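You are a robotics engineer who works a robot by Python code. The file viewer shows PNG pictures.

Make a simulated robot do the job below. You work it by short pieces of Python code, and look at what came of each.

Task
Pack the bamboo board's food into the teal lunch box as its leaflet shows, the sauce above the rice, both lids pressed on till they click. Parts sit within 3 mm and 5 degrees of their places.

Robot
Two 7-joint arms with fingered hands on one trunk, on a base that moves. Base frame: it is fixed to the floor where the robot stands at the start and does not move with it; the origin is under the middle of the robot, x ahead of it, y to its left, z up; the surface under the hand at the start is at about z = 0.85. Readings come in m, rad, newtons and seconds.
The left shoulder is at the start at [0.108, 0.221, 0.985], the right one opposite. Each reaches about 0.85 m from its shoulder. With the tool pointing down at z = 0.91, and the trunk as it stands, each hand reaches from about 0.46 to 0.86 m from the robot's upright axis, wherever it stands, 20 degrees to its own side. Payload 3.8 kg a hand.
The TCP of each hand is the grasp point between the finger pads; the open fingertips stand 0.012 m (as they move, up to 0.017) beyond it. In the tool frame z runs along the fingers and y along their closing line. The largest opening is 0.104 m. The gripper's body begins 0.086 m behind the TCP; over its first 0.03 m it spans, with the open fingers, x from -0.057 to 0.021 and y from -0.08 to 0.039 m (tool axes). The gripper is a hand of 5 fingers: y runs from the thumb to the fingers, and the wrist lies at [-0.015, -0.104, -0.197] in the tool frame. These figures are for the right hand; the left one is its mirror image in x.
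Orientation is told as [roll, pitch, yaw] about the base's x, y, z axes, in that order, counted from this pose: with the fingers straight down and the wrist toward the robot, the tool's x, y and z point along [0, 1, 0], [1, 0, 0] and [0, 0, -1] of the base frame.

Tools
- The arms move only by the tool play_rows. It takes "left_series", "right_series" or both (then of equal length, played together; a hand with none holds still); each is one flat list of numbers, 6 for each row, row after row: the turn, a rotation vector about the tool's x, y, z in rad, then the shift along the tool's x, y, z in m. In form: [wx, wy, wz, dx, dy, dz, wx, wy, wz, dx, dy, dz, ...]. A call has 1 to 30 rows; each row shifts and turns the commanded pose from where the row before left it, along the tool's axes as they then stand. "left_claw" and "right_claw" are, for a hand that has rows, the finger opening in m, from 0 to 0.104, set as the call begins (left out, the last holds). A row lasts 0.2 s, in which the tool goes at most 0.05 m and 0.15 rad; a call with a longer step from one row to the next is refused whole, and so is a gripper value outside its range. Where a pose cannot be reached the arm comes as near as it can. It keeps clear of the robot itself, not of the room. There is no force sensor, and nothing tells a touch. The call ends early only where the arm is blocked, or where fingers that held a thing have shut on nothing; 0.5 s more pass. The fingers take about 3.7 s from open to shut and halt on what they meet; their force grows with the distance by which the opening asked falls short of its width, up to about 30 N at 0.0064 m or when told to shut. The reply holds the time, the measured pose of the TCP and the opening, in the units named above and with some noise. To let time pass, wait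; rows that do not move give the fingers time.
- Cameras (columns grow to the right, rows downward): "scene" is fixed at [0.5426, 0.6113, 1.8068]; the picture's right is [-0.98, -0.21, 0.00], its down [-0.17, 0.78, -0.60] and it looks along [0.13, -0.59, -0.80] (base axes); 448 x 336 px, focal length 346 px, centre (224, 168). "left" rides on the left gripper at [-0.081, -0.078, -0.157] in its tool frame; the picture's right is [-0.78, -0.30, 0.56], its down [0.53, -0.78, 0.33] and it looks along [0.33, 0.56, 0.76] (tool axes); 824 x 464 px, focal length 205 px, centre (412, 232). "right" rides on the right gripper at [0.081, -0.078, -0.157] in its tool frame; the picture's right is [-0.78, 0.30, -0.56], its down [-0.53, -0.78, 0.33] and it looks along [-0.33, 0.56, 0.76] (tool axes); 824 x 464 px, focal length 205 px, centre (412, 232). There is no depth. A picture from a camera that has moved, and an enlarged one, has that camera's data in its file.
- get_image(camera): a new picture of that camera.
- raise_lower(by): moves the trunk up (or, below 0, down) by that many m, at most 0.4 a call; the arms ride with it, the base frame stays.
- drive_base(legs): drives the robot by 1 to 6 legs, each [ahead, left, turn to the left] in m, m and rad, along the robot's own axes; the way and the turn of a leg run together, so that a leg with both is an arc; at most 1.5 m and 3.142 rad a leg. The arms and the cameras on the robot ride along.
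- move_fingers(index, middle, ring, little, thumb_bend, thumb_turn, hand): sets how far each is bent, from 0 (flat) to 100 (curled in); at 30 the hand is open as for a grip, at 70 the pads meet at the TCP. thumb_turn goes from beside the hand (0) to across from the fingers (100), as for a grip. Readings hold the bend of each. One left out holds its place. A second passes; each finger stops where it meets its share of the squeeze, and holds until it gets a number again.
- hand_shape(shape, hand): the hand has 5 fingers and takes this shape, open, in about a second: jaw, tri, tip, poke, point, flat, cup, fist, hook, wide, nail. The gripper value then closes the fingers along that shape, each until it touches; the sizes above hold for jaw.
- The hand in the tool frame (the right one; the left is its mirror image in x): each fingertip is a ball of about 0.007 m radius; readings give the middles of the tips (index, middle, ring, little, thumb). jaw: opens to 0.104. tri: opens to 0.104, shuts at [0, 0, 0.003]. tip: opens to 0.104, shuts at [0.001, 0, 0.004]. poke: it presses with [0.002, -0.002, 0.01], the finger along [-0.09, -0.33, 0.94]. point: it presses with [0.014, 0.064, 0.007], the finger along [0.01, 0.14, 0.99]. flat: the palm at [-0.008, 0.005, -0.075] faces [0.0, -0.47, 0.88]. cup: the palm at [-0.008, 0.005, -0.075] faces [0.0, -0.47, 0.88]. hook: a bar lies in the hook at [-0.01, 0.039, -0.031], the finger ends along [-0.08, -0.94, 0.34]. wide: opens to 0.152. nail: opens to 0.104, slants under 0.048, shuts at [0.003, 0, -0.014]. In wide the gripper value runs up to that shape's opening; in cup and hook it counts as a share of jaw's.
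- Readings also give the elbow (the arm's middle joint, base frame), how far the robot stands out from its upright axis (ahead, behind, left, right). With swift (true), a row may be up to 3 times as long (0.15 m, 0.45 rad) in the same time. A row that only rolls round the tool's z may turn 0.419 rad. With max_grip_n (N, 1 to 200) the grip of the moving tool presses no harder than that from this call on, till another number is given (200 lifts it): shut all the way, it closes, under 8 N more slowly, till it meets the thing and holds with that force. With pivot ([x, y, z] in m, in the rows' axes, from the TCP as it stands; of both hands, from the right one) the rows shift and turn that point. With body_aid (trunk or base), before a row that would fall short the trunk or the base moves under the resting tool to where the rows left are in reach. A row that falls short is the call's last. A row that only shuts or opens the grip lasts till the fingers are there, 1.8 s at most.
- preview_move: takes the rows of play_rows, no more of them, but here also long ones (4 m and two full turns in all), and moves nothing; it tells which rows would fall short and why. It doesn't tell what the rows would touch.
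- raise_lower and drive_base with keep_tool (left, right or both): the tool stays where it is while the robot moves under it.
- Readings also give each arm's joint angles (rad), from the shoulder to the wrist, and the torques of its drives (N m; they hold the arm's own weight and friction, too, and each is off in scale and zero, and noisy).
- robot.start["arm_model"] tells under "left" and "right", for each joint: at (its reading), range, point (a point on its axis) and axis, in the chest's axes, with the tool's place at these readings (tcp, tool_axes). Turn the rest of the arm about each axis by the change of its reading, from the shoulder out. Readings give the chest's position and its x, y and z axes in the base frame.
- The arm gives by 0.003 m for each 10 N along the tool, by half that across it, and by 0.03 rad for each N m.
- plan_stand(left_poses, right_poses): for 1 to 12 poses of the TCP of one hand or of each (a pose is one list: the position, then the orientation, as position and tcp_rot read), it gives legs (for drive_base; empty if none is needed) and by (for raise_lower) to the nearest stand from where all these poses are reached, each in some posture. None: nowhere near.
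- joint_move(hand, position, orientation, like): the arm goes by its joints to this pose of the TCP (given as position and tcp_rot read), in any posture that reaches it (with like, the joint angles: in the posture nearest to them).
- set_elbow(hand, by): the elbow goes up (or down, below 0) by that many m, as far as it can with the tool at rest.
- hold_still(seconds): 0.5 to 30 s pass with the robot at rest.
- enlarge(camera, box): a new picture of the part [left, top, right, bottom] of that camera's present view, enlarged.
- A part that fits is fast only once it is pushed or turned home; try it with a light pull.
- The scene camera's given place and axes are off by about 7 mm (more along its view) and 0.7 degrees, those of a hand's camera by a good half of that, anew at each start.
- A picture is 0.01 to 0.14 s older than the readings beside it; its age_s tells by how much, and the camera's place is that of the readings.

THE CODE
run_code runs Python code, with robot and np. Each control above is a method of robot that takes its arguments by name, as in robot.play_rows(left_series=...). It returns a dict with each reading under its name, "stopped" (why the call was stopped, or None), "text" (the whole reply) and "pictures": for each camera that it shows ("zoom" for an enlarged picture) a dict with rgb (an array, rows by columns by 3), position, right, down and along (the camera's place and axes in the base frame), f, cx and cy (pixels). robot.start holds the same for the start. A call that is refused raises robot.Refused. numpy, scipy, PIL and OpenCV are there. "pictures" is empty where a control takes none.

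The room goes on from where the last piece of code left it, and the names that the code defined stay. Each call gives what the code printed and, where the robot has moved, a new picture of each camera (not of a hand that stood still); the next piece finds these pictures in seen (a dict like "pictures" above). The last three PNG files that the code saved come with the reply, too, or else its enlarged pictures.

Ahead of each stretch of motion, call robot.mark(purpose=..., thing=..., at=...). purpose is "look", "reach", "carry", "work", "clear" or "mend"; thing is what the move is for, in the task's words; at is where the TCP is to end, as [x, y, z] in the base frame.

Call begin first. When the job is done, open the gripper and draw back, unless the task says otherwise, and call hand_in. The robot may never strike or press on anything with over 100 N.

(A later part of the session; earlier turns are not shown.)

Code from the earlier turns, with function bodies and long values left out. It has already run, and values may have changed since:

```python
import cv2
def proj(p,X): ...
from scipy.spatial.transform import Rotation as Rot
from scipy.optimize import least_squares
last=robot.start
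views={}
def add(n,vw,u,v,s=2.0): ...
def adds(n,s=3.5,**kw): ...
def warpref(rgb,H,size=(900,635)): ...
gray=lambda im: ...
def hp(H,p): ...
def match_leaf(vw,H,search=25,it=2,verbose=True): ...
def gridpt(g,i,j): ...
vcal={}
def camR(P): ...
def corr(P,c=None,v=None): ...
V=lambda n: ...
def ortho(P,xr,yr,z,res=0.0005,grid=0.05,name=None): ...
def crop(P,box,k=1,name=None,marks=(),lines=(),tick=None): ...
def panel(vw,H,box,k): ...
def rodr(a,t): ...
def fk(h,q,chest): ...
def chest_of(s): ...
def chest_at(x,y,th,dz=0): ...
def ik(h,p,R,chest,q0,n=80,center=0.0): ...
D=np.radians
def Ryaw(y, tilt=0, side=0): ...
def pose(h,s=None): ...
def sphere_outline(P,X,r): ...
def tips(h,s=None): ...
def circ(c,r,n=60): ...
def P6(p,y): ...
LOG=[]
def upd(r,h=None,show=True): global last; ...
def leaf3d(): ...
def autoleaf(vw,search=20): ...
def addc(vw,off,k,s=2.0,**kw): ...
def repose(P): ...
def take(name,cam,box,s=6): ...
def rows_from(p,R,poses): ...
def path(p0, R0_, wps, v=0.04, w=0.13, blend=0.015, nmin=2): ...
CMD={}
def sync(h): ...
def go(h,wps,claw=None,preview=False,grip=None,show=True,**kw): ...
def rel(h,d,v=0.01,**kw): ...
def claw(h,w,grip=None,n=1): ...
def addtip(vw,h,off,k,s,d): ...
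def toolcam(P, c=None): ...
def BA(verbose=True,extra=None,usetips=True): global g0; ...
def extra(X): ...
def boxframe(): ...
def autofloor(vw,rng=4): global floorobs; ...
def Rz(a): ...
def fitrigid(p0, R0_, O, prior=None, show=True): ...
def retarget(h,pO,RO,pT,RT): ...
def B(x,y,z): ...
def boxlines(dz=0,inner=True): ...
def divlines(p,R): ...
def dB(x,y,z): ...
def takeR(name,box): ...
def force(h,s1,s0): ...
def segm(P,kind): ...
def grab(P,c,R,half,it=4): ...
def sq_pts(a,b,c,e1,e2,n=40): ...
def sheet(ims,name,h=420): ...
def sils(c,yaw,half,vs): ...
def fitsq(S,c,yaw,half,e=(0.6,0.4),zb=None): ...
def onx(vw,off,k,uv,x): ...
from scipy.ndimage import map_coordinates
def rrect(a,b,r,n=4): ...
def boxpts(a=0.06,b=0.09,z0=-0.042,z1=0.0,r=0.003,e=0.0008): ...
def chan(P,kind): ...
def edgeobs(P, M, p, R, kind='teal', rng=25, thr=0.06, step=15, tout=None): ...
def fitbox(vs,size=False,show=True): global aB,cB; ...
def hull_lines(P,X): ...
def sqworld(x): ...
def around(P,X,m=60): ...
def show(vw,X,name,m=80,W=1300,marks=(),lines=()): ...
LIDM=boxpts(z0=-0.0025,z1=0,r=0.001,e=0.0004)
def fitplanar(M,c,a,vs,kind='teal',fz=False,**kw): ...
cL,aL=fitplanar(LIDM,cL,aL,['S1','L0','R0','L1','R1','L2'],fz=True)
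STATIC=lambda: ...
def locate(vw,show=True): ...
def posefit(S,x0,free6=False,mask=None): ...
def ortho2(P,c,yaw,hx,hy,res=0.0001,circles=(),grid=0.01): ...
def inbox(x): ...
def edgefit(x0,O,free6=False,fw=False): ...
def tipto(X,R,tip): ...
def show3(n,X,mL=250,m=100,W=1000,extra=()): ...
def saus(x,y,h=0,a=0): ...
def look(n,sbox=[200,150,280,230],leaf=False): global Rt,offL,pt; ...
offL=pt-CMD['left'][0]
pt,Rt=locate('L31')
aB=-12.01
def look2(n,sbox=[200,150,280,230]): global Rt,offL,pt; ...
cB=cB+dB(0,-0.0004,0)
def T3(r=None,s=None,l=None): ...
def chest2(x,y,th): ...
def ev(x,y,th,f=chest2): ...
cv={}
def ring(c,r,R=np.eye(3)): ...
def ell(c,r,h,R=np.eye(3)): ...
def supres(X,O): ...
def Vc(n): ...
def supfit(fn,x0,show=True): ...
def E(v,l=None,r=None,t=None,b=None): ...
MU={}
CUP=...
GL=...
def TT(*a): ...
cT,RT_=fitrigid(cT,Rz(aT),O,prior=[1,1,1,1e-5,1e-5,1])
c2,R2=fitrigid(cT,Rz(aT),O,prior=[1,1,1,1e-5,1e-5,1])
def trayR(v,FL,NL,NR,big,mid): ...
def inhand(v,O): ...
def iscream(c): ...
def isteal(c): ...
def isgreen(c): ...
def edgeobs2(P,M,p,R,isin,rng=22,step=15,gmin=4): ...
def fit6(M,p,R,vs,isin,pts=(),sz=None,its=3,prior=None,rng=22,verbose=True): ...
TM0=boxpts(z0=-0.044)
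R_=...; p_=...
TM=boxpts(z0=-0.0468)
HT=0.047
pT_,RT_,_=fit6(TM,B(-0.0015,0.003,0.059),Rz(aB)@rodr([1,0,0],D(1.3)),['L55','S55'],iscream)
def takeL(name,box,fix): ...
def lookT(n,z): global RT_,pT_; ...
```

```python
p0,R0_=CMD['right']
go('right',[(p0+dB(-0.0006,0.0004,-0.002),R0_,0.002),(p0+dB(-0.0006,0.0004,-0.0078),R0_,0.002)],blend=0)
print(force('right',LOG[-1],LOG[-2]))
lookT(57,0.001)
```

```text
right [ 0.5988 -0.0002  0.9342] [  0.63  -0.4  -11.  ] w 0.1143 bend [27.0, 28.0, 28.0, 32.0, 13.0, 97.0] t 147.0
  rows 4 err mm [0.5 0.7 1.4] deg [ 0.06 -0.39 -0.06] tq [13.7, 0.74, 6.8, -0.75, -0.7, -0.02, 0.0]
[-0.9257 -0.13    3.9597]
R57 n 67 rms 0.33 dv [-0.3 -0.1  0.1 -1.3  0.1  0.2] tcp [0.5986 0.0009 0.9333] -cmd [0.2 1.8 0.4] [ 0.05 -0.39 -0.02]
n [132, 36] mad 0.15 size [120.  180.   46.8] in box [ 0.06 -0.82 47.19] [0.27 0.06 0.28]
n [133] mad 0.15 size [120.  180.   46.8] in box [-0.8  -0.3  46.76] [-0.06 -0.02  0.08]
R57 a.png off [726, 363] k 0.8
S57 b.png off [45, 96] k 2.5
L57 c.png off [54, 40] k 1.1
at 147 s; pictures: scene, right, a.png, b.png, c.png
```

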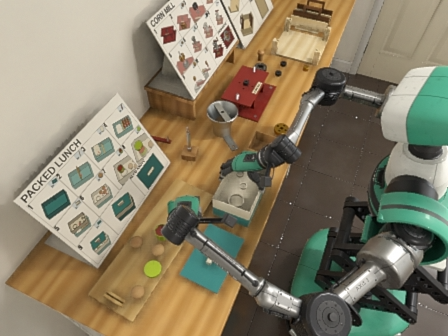

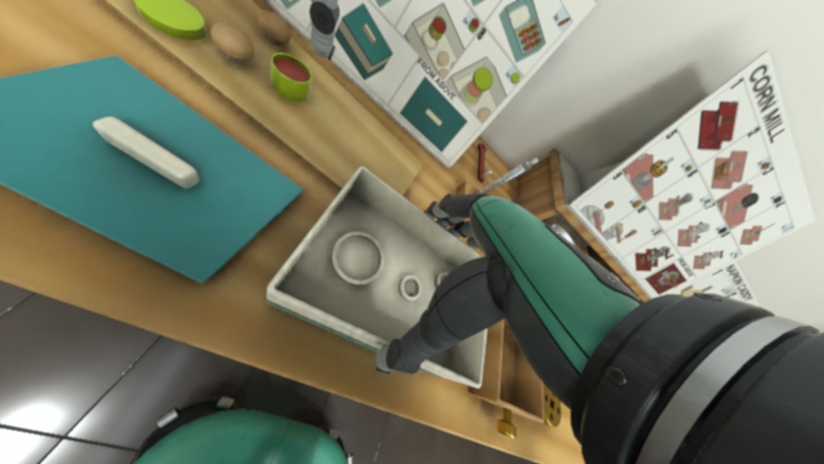

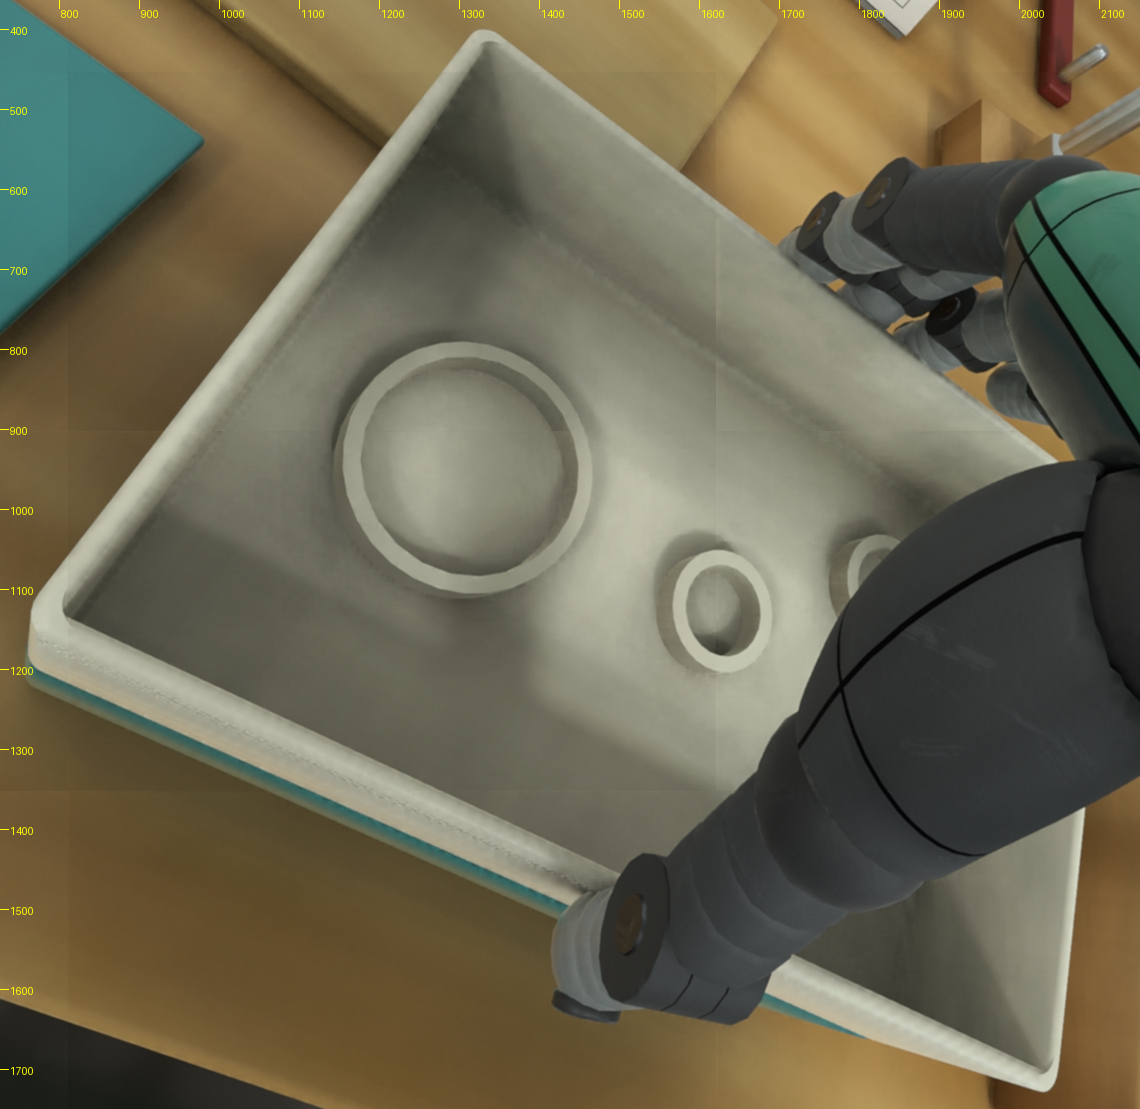

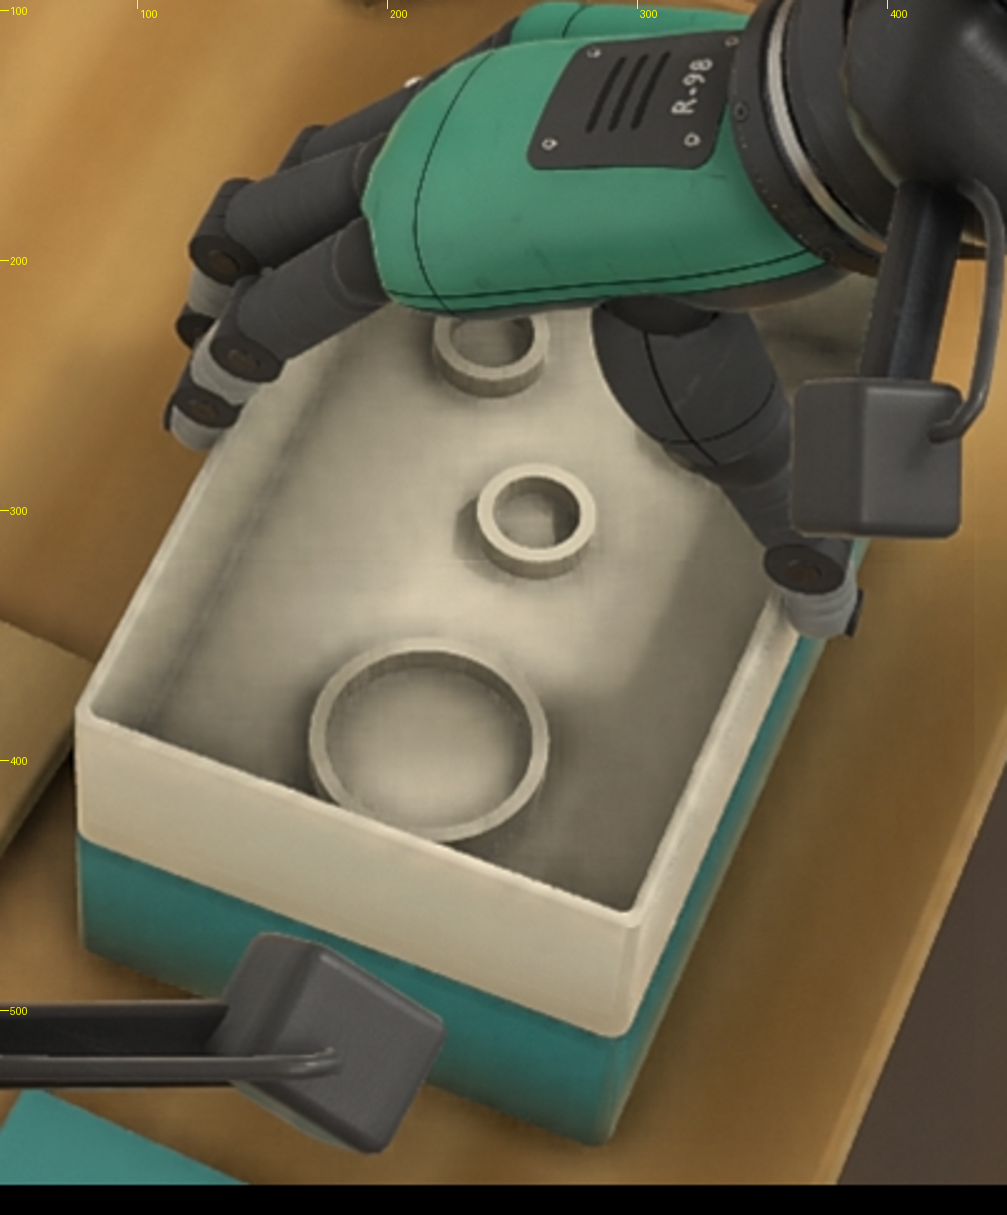

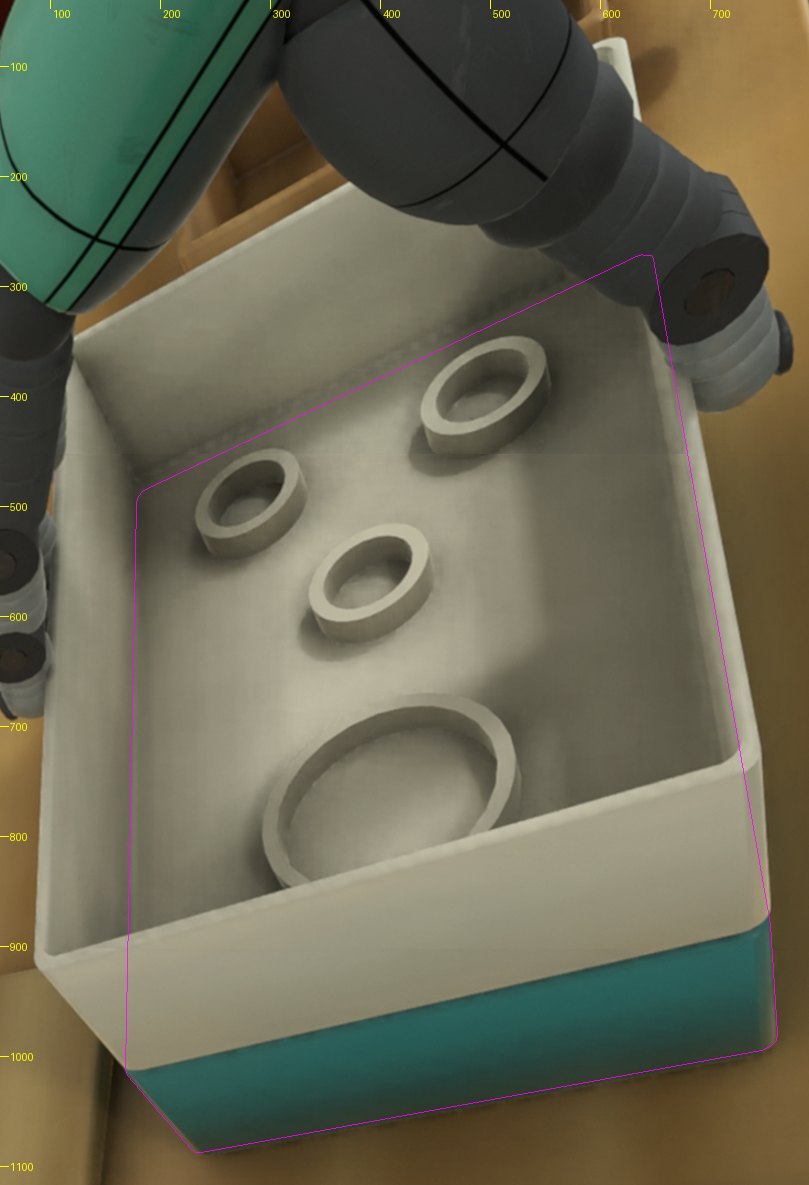

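```python
pR=B(-0.01,-0.27,0);pR[2]=1.0;RR_=Ryaw(-12)
robot.mark(purpose='clear',thing='cream tray',at=pR.tolist())
claw('right',0.134)
p0,R0_=CMD['right']
go('right',[(p0+[0,0,0.045],R0_,0.02),(pR,RR_)],blend=0.025)
take('R58','right',[20,0,420,400]);take('S58','scene',[150,135,280,260]);takeL('L58',[430,30,580,230],'L55')
pT_,RT_,_=fit6(TM,B(0,0,HT),Rz(aB),['L58','S58'],iscream,its=4)
locate('R58');fit6(TM,pT_,RT_,['R58'],iscream)
crop(V('R58'),[0,0,2400,2400],0.55,'a.png',tick=200)
crop(V('L58'),[0,0,900,1200],1,'b.png',tick=100)
```

```text
right [ 0.5989 -0.      0.9332] [  0.57  -0.4  -11.  ] w 0.1339 bend [21.0, 22.0, 20.0, 14.0, 0.0, 100.0] t 148.4
  tips [[0.0075, 0.0743, -0.0069], [-0.0111, 0.0736, -0.0063], [-0.0281, 0.0755, -0.0106], [-0.0426, 0.0682, -0.0284], [-0.0003, -0.0751, -0.0064]]
right [ 0.5316 -0.262   0.9996] [  0.11  -0.11 -11.86] w 0.1339 bend [21.0, 22.0, 20.0, 13.0, 0.0, 100.0] t 151.2
  rows 12 err mm [-0.6  1.  -0.4] deg [ 0.09 -0.14  0.14] tq [12.22, -0.58, 7.02, -1.26, -0.68, -0.15, -0.04]
n [167, 69] mad 0.14 size [120.  180.   46.8] in box [ 0.18 -0.7  47.02] [0.25 0.03 0.29]
R58 n 7 rms 0.0 dv [ 0. -0. -0. -0.  0. -0.] tcp [ 0.5316 -0.262   0.9998] -cmd [-0.6  1.  -0.2] [ 0.13 -0.14  0.15]
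n [107] mad 0.14 size [120.  180.   46.8] in box [ 0.15 -0.22 47.8 ] [-0.    0.36  0.22]
at 151 s; pictures: scene, right, a.png, b.png
```

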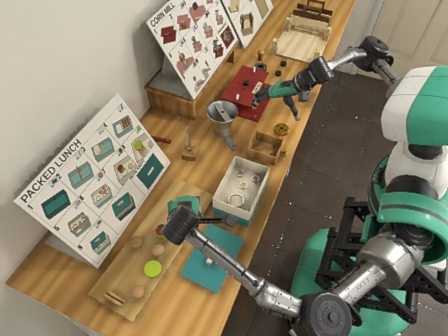

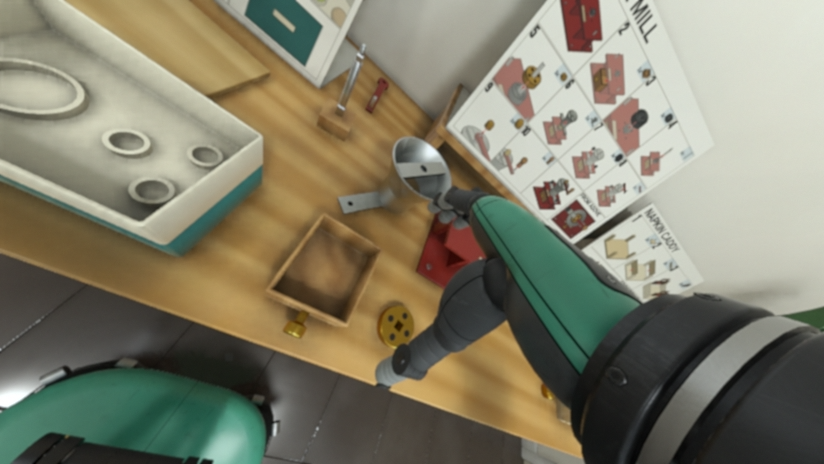

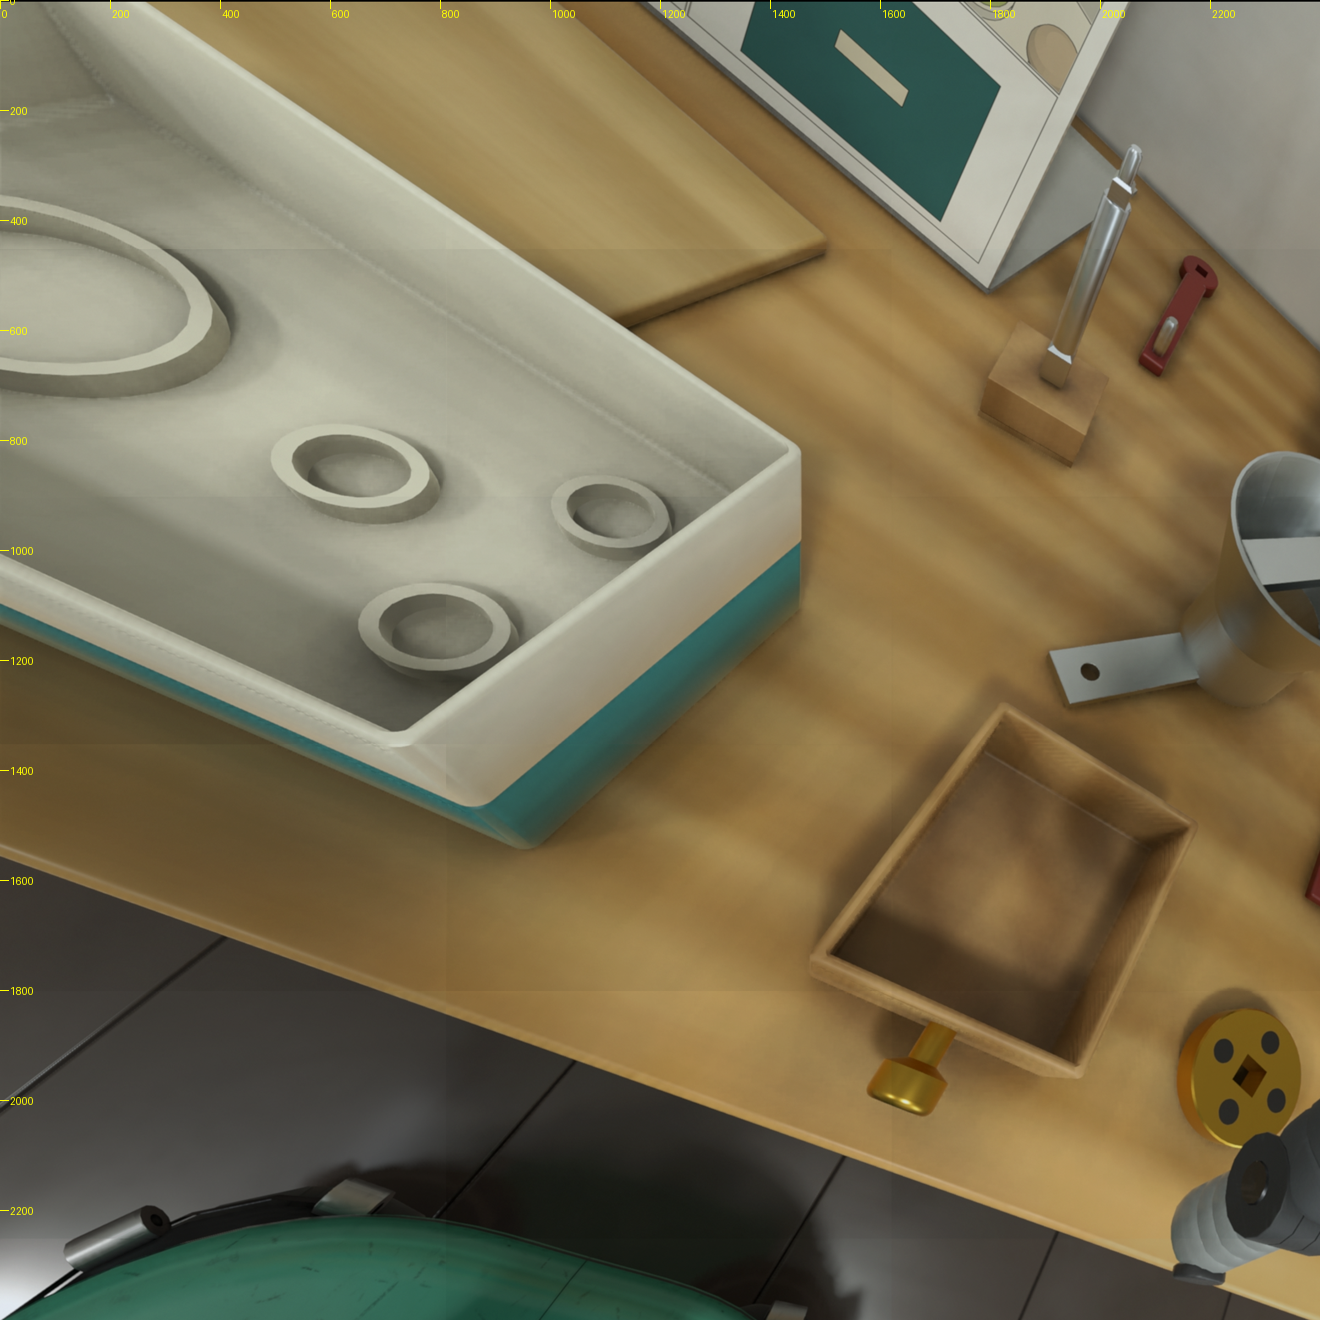

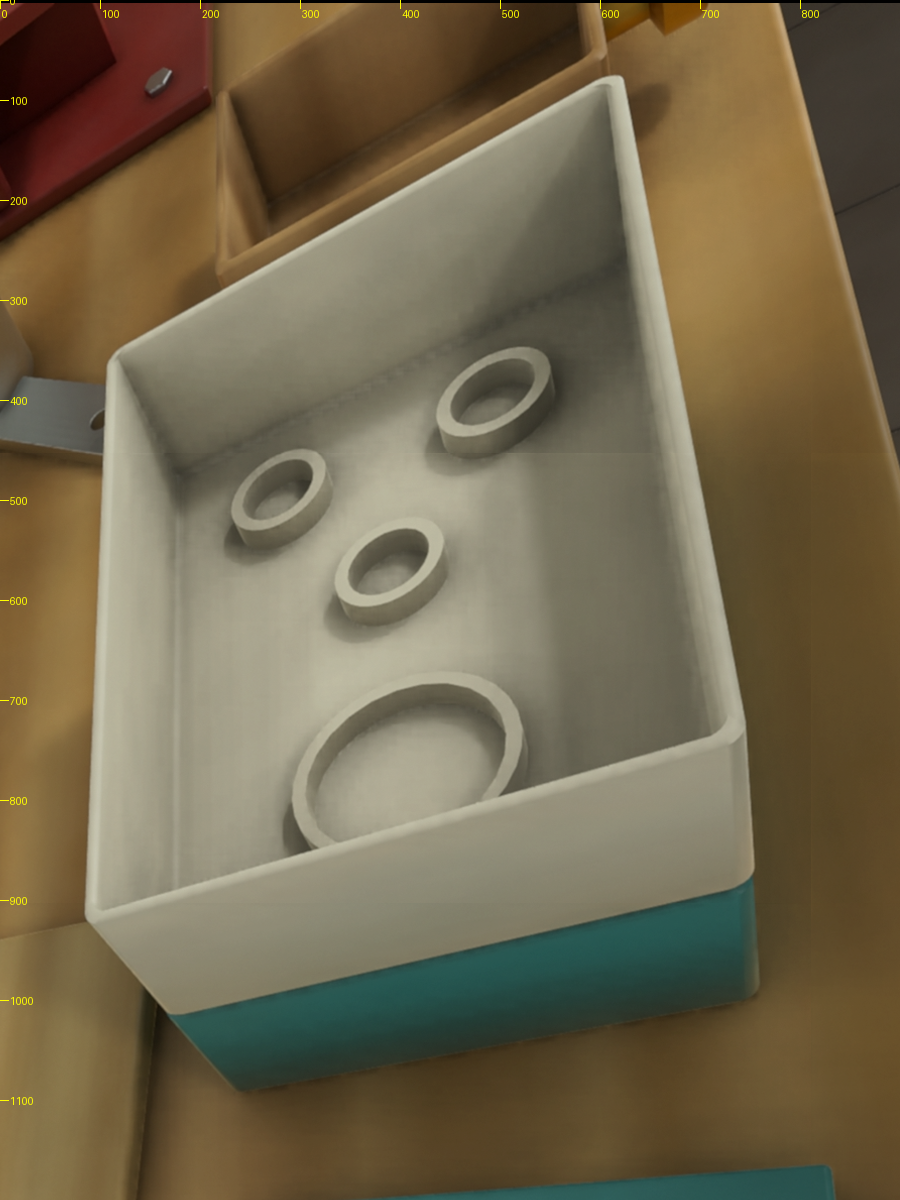

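```python
LEV=[1,1,1,1e-7,1e-7,1]
cT,RT_,_=fit6(TM,B(0,0,HT),Rz(aB),['L58','S58'],iscream,its=4,prior=LEV);aT=np.degrees(np.arctan2(RT_[1,0],RT_[0,0]));print(cT,aT)
def Tt(x,y,z): return cT+Rz(aT)@np.array([x,y,z])
def dT(x,y,z): return Rz(aT)@np.array([x,y,z])
def inT(X): return ((np.array(X)-cT)@Rz(aT)*1000).round(2)
def locT(vw,show=True):
    # camera relative to the tray
    P0=views[vw]
    for it in range(3):
        e=edgeobs2(V(vw),TM,cT,Rz(aT),iscream,rng=22 if it<2 else 6,step=20);X_=e[0]@Rz(aT).T+cT
        s=least_squares(lambda x:np.r_[x/np.array([.0015]*3+[.001]*3),((proj(corr(P0,None,x),X_)-e[1])*e[2]).sum(1)],vcal.get(vw,np.zeros(6)),x_scale=0.001,loss='soft_l1',f_scale=1.5);vcal[vw]=s.x
    Q=V(vw);T=toolcam(P0);Rt=camR(Q)@camR(T).T;pt=Q['position']-Rt@T['position'];P0['true']=(pt,Rt);h=P0['cam']
    if show: print(vw,'n',len(s.fun),'mad',np.median(np.abs(s.fun)).round(2),'dv',(s.x*1000).round(1),'tcp in tray',inT(pt),'-cmd',((pt-CMD[h][0])*1000).round(1),np.degrees(Rot.from_matrix(Rt@CMD[h][1].T).as_rotvec()).round(2))
    return pt,Rt
locT('R58');RFIX='R58'
cv['R58']=('R58',(0,0),0.55);cv['L58']=('L58',(0,0),1)
def ringsf(x):
    zt,zb,ro,ri=x[:4];o=[]
    for c,a in zip(x[4:10].reshape(3,2),[([E('R58',271,430,424,508),E('L58',335,445,518,606)],[E('R58',292,412,435,497),E('L58',348,430,528,595)],[E('R58',r=440,b=524),E('L58',r=448,b=625)]),
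        ([E('R58',551,669,476,548),E('L58',232,327,449,530)],[E('R58',566,655,484,539),E('L58',243,314,460,520)],[E('L58',r=332,b=548)]),
        ([E('R58',358,511,583,670),E('L58',436,551,347,436)],[E('R58',379,493,593,659),E('L58',450,536,358,425)],[E('L58',b=457)])]):
        o+=[(ring(Tt(*c,zt),ro),a[0]),(ring(Tt(*c,zt),ri),a[1]),(ring(Tt(*c,zb),ro),a[2])]
    o+=[(ring(Tt(*x[10:13]),x[13]),[E('R58',r=213,b=376),E('L58',293,524,671)]),(ring(Tt(*x[10:13]),x[14]),[E('R58',r=191,b=364),E('L58',307,507,683)]),(ring(Tt(*x[10:12],zb),x[13]),[E('R58',r=230,b=398)])]
    return o
xr=supfit(ringsf,[-.0365,-.0445,.0125,.0093,0,-.016,.026,-.056,-.026,-.056,0,.045,-.0365,.0245,.0213]);print((xr*1000).round(2))
for n in views:
    if n[0]=='R' and n[1:].isdigit() and 24<=int(n[1:])<=33: print(n,views[n]['rgb'].shape,views[n]['cx'],views[n]['cy'])
sheet([views[n]['rgb'] for n in ['R30','S30','R31','S31'] if n in views],'a.png',700)
```

```text
n [166, 69] mad 0.43 size [120.  180.   46.8] in box [ 0.19 -0.87 46.66] [ 0.   -0.    0.29]
[ 0.5981 -0.0019  0.9422] -11.696395696445123
R58 n 103 mad 0.12 dv [ 2.7  0.2 -0.6 -0.   0.8  1.4] tcp in tray [ -11.79 -268.92   56.48] -cmd [-0.2  0.2 -1.4] [ 0.12 -0.26  0.26]
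[-0.0356 -0.0422  0.0126  0.0094  0.0002 -0.0162  0.0262 -0.0564 -0.0259 -0.0563  0.0001  0.0449 -0.0357  0.0246  0.0215] res [ 0.1 -0.1  0.2  0.1  0.2 -1.6 -1.1 -0.   0.5 -0.5 -1.1  1.   0.  -0.6 -0.  -0.1 -0.2 -0.7  1.6 -0.   0.1 -0.6 -1.6  0.2  0.2 -0.7 -0.2  0.1  1.1
  0.   0.1 -0.1  0.4  0.2 -1.1  0.   1.7  0.5  0.5 -0.3 -0.4  0.8  0.8 -0.7  0.3  0.6 -0.6  0.6  0.7  0.5  0.2 -0.4  0.4  0.5  1.3  0.4  0.4 -0.1
 -0.5 -0.5 -0.6  0.5 -0.6  0.1 -0.4 -0.2 -0.8]
[-35.62 -42.24  12.56   9.45   0.17 -16.24  26.16 -56.36 -25.92 -56.28   0.06  44.93 -35.72  24.65  21.47]
R24 (870, 930, 3) 1332.0 192.0
R25 (870, 930, 3) 1332.0 192.0
R27 (870, 930, 3) 1332.0 192.0
R28 (870, 930, 3) 1332.0 192.0
R29 (870, 930, 3) 1332.0 192.0
R30 (870, 930, 3) 1332.0 192.0
R32 (870, 930, 3) 1332.0 192.0
R33 (870, 930, 3) 1332.0 192.0
at 151 s; pictures: a.png
```

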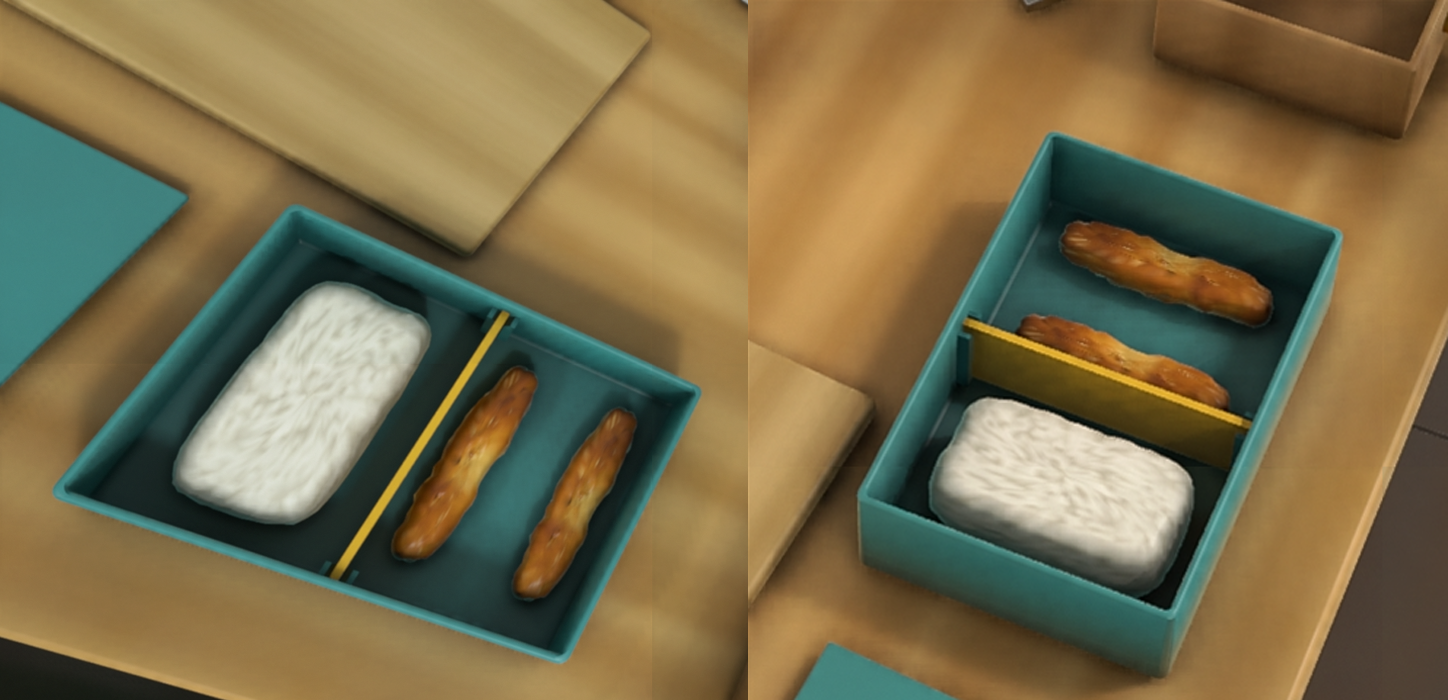

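```python
RING={'mid':(0.0001,-0.0162),'far':(0.0261,-0.0563),'near':(-0.026,-0.0563),'big':(0.0,0.045)};ZR=-0.0356;ZTF=-0.0421
def cyl(r,h): return np.vstack([ring([0,0,0],r)[::2],ring([0,0,-h],r)[::2]])
CUPM=cyl(0.0209,0.0263);GLM=cyl(0.0238,0.0088)
OBJ={'tray':lambda:(TM,cT,Rz(aT),iscream),'lid':lambda:(LIDM,cL,Rz(aL),isteal),'cup':lambda:(CUPM,CUP[:3],np.eye(3),isgreen),'gl':lambda:(GLM,GL[:3],np.eye(3),isgreen)}
def loc2(vw,names,show=True):
    P0=views[vw]
    for it in range(3):
        E_=[]
        for n in names:
            M,c,R,f=OBJ[n]()
            if ((M@R.T+c-P0['position'])@P0['along']).min()<0.02: continue
            e=edgeobs2(V(vw),M,c,R,f,rng=22 if it<2 else 8,step=25)
            if e is not None: E_.append((e[0]@R.T+c,e[1],e[2]))
        def res(x):
            Q=corr(P0,None,x)
            return np.concatenate([x/np.array([.0012]*3+[.001]*3)]+[((proj(Q,X)-u)*n).sum(1)/(1+0.0006*Q['f']/((X-Q['position'])@Q['along'])) for X,u,n in E_])
        s=least_squares(res,vcal.get(vw,np.zeros(6)),x_scale=0.001,loss='soft_l1',f_scale=1.5);vcal[vw]=s.x
    Q=V(vw);T=toolcam(P0);Rt=camR(Q)@camR(T).T;pt=Q['position']-Rt@T['position'];P0['true']=(pt,Rt);h=P0['cam']
    if show: print(vw,'n',[len(e[0]) for e in E_],'rms',s.fun.std().round(2),'dv',(s.x*1000).round(1),'tcp',pt,'-cmd',((pt-CMD[h][0])*1000).round(1),np.degrees(Rot.from_matrix(Rt@CMD[h][1].T).as_rotvec()).round(2))
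    return pt,Rt
MID=np.array([0,-0.0008,0.0038])
Rm=Ryaw(-30,-7);pG=MU[1][:3]-Rm@MID
robot.mark(purpose='reach',thing='first mushroom',at=pG.tolist())
wp=[(pG+[0,0,0.06],Rm),(pG+[0,0,0.025],Rm,0.02)]
go('left',wp+[(pG,Rm)],preview=True,blend=0.03)
qL=np.array(last['left_joint angles'])
for p,R in [(pG,Rm),(MU[3][:3],Ryaw(-45,-7)),(MU[3][:3],Ryaw(-55,-7)),(Tt(0.026,-0.056,-0.022),Ryaw(aT-45,-7)),(Tt(-0.026,-0.056,-0.022),Ryaw(aT-135,-7))]: print(ik('left',p,R,chest_of(last),qL,center=0.2)[:3])
```

```text
11 rows; every row is in reach
left fingertips at the last pose, as now bent (base frame): [[0.916, 0.18, 0.888], [0.862, 0.24, 0.936], [0.866, 0.254, 0.942], [0.873, 0.265, 0.946], [0.884, 0.195, 0.911]]
(array([ 1.484 ,  0.8496, -0.9987,  0.8659,  1.5029, -0.9814, -0.4451]), np.float64(1.1087901485000558e-07), np.float64(0.8309513968824749))
(array([ 1.4997,  0.8932, -0.7422,  0.4655,  1.6455, -1.3191, -1.1582]), np.float64(1.0248918498897258e-05), np.float64(0.4305678894814455))
(array([ 1.6756,  0.7504, -0.6311,  0.1309,  1.4561, -1.4776, -1.453 ]), np.float64(0.018507571577384474), np.float64(0.09598957315816309))
(array([ 1.5471,  0.9687, -1.2395,  2.0214,  1.2967, -1.0057,  0.2971]), np.float64(3.43348639912866e-08), np.float64(0.4918363557087453))
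(array([ 1.6119,  0.6147, -1.2536,  1.4111,  2.1699, -1.7141, -1.45  ]), np.float64(2.606076510512552e-07), np.float64(0.2929888288907365))
at 151 s; pictures: scene
```

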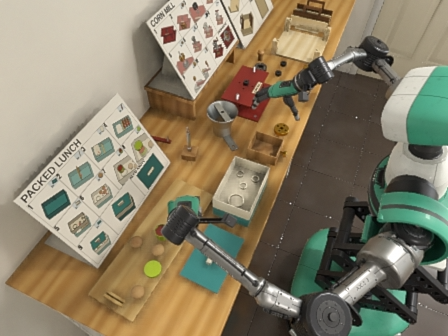

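```python
upd(robot.hand_shape(shape='tip',hand='left'),'left')
go('left',wp,blend=0.03,claw=0.052,grip=20)
def lookM(n,i,names=('cup','gl','lid')):
    global pt,Rt,offL
    v='L%d'%n;take(v,'left',[280,120,760,464]);pt,Rt=loc2(v,names);offL=pt-CMD['left'][0]
    T=np.array(last['left_fingertips']);print('tips tool',T[[0,4]].tolist(),'mush in tool',((MU[i][:3]-pt)@Rt*1000).round(1))
    XM=ell(MU[i][:3],0.0179,0.0129)
    cv[v]=show(v,XM,'a.png',m=300,W=1000,lines=[hull_lines(V(v),XM)],marks=T[[0,4]]@Rt.T+pt)
lookM(59,1)
```

```text
left [0.7004 0.1934 0.9911] [  0.11  -0.23 -74.71] w 0.099 bend [30.0, 94.0, 96.0, 98.0, 34.0, 98.0] t 152.1
left [0.8685 0.2244 0.9044] [  0.    -6.88 -30.14] w 0.0503 bend [50.0, 93.0, 95.0, 96.0, 52.0, 100.0] t 154.5
  rows 10 err mm [-0.5  0.8 -1.7] deg [ 0.06  0.11 -0.14] tq [15.75, -0.21, 7.34, 1.11, 0.35, 0.77, -0.12]
L59 n [20, 26] rms 0.24 dv [ 0.3 -0.1  0.2 -0.5 -0.9  0.4] tcp [0.8694 0.2235 0.9049] -cmd [ 0.4 -0.1 -1.2] [ 0.1   0.1  -0.09]
tips tool [[-0.0002, 0.0333, 0.0034], [0.0005, -0.0341, 0.003]] mush in tool [-0.1 -4.  27.4]
L59 a.png off [512, 542] k 1.2
at 155 s; pictures: scene, left, a.png
```

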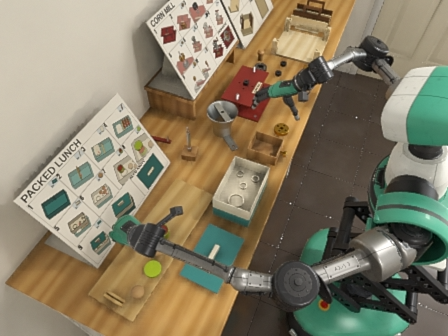

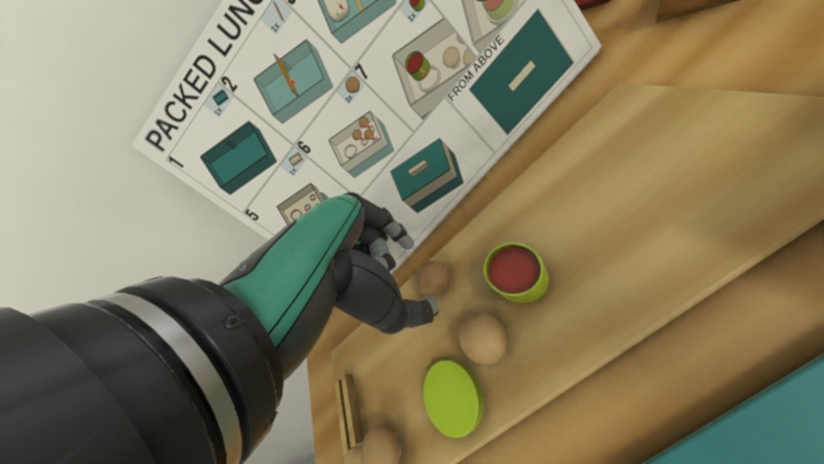

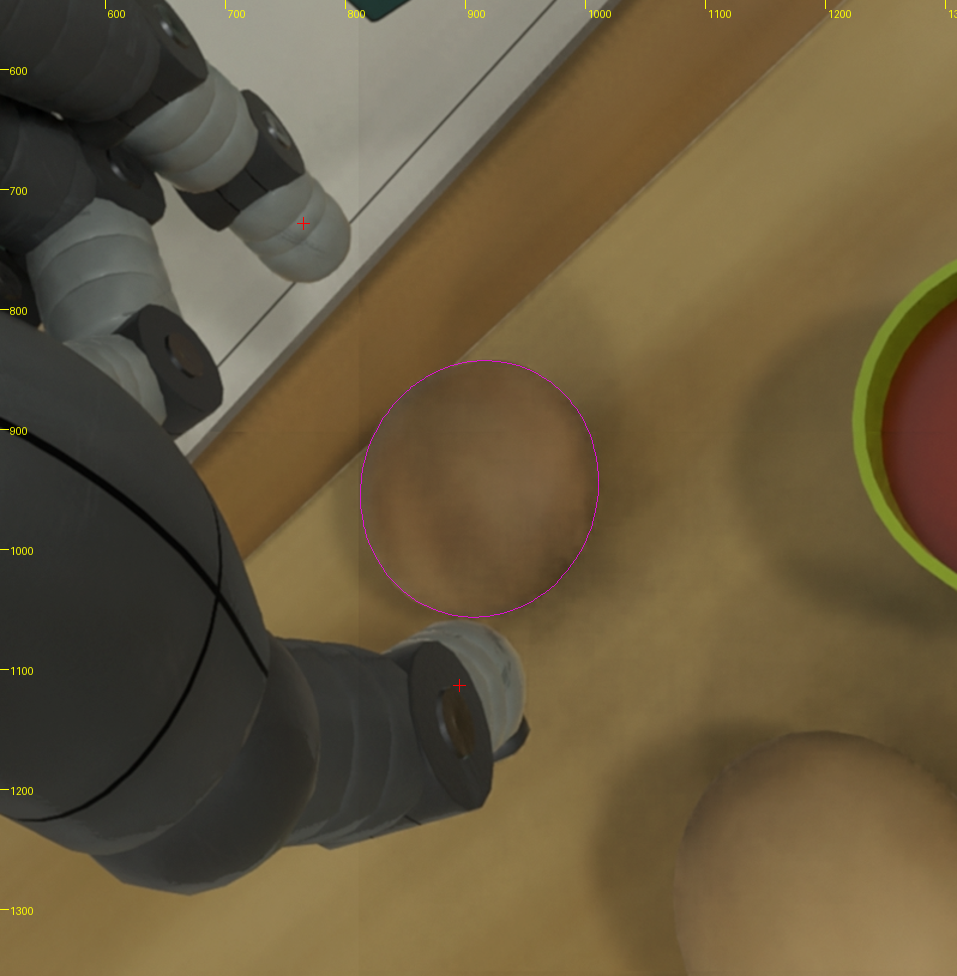

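```python
go('left',[(pG-offL*[1,1,0.6],Rm)],v=0.01)
claw('left',0.02,grip=4)
lookM(60,1)
```

```text
left [0.8678 0.2246 0.8811] [  0.11  -6.88 -30.14] w 0.0503 bend [50.0, 93.0, 95.0, 96.0, 52.0, 100.0] t 155.5
  rows 3 err mm [-0.9  1.  -0.7] deg [ 0.16  0.05 -0.12] tq [14.9, 0.34, 7.22, 1.24, 0.42, 0.83, -0.12]
left [0.868  0.2243 0.8807] [  0.11  -6.88 -30.14] w 0.0299 bend [59.0, 95.0, 97.0, 98.0, 58.0, 100.0] t 156.6
  tips [[-0.0002, 0.0214, 0.0039], [0.009, -0.003, -0.0498], [0.0245, -0.0064, -0.0593], [0.0363, -0.0084, -0.0647], [0.0002, -0.0242, 0.0028]]
L60 n [22, 32] rms 0.27 dv [ 0.4 -0.1  0.3 -0.7 -0.8  1.5] tcp [0.8698 0.2238 0.8805] -cmd [ 1.2  0.2 -1.4] [ 0.14  0.06 -0.13]
tips tool [[-0.0002, 0.0214, 0.0039], [0.0002, -0.0242, 0.0028]] mush in tool [-0.6 -1.3  3.1]
L60 a.png off [425, 491] k 1.2
at 157 s; pictures: scene, left, a.png
```

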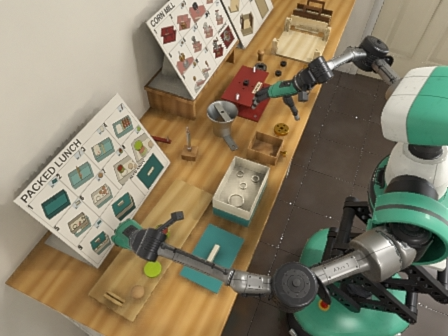

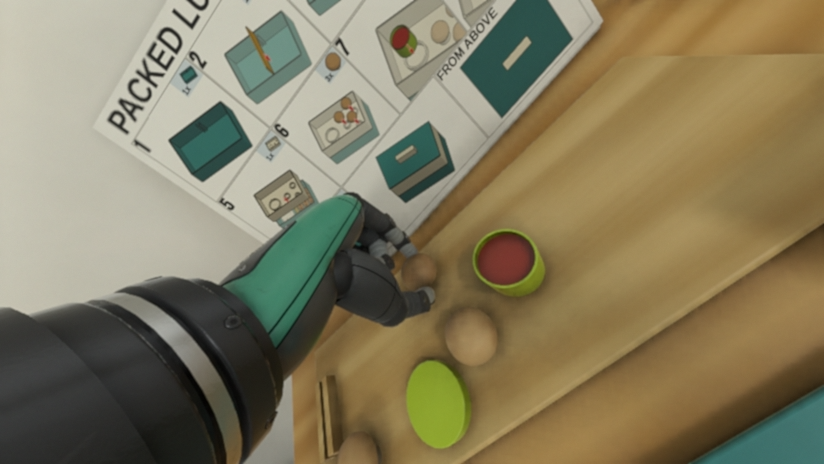

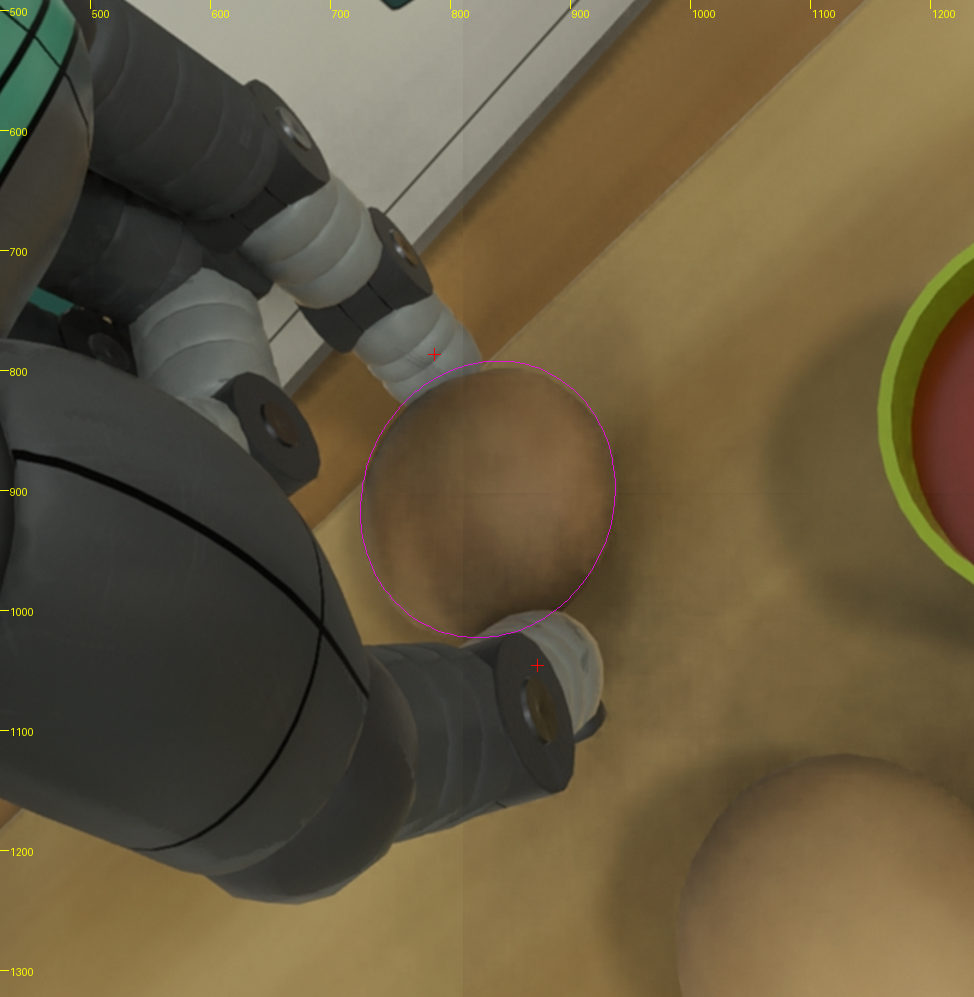

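```python
PR=V('R58');a=MU[1][:3];b=Tt(*RING['far'],0)
for z in (0.965,0.975):
  for t in (0.7,0.75,0.8,0.85,0.9,0.95,1):
    X_=a+t*(b-a);X_[2]=z;print(z,t,inT(X_),(proj(PR,X_)/6+[20,0]).round(),np.degrees(np.arcsin((PR['position'][2]-z)/np.linalg.norm(PR['position']-X_))).round())
```

```text
0.965 0.7 [84.05 43.32 22.84] [110. -21.] 33.0
0.965 0.75 [74.4  26.72 22.84] [123.   1.] 35.0
0.965 0.8 [64.74 10.12 22.84] [136.  22.] 37.0
0.965 0.85 [55.08 -6.49 22.84] [150.  44.] 39.0
0.965 0.9 [ 45.42 -23.09  22.84] [163.  65.] 41.0
0.965 0.95 [ 35.76 -39.7   22.84] [176.  87.] 44.0
0.965 1 [ 26.1  -56.3   22.84] [189. 108.] 47.0
0.975 0.7 [84.05 43.32 32.84] [102. -38.] 31.0
0.975 0.75 [74.4  26.72 32.84] [116. -15.] 33.0
0.975 0.8 [64.74 10.12 32.84] [130.   7.] 35.0
0.975 0.85 [55.08 -6.49 32.84] [144.  30.] 37.0
0.975 0.9 [ 45.42 -23.09  32.84] [158.  52.] 40.0
0.975 0.95 [ 35.76 -39.7   32.84] [172.  75.] 42.0
0.975 1 [ 26.1  -56.3   32.84] [186.  97.] 45.0
at 157 s; pictures: none, as the robot has not moved
```

```python
Rf=Ryaw(aT-45,-7);MH=np.array([0,-0.0018,0.0034])
pF=Tt(*RING['far'],0.018)-Rf@MH
robot.mark(purpose='carry',thing='first mushroom',at=(Tt(*RING['far'],ZTF+0.016)-Rf@MH).tolist())
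p0,R0_=CMD['left']
go('left',[(p0+[0,0,0.03],R0_,0.012),(np.r_[p0[:2]+0.25*(pF-p0)[:2],0.985],Ryaw(-36,-7)),(np.r_[pF[:2]+0.08*(p0-pF)[:2],0.99],Rf),(pF,Rf,0.015)],blend=0.02,v=0.035)
print(last['left_fingertips'])
def lookP(n,Xc,rbox=[60,30,290,270]):
    global pt,Rt,offL
    take('L%d'%n,'left',[230,90,720,464]);takeR('R%d'%n,rbox);take('S%d'%n,'scene',[200,135,280,230])
    pt,Rt=locT('L%d'%n);offL=pt-CMD['left'][0]
    c=pt+Rt@Xc;print('held centre in tray',inT(c),'tips',inT(np.array(last['left_fingertips'])[[0,4]]@Rt.T+pt).tolist())
    return c
def showM(n,c,lines=True):
    XM=ell(c,0.0179,0.0129)
    for v,nm,m in zip('LRS',['a.png','b.png','c.png'],[170,170,70]):
        v+=str(n);cv[v]=show(v,XM,nm,m=m,W=1000,lines=[hull_lines(V(v),XM),ring(c-[0,0,0.016],0.0085)] if lines else [])
c=lookP(61,MH);showM(61,c)
```

```text
left [ 0.6132 -0.0646  0.9636] [ -0.17  -6.82 -56.95] w 0.0289 bend [59.0, 98.0, 100.0, 100.0, 58.0, 100.0] t 160.6
  rows 18 err mm [ 0.2 -1.2 -0.2] deg [ 0.06  0.24 -0.28] tq [12.17, -1.1, 8.97, -0.12, -0.18, 0.81, -0.04]
[[-0.0002, 0.0214, 0.0039], [0.0078, -0.003, -0.0549], [0.0249, -0.0064, -0.0621], [0.0374, -0.007, -0.0679], [0.0002, -0.0239, 0.0024]]
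L61 n 117 mad 0.4 dv [ 1.2 -0.2  0.  -0.2 -0.1  0.2] tcp in tray [ 27.61 -58.66  21.63] -cmd [ 0.2 -1.5  0. ] [ 0.    0.21 -0.32]
held centre in tray [ 26.63 -57.69  18.03] tips [[42.73, -74.25, 20.32], [11.26, -41.87, 16.38]]
L61 a.png off [854, 807] k 1.8
R61 b.png off [418, 190] k 1.4
S61 c.png off [142, 64] k 4.8
at 161 s; pictures: scene, left, a.png, b.png, c.png
```

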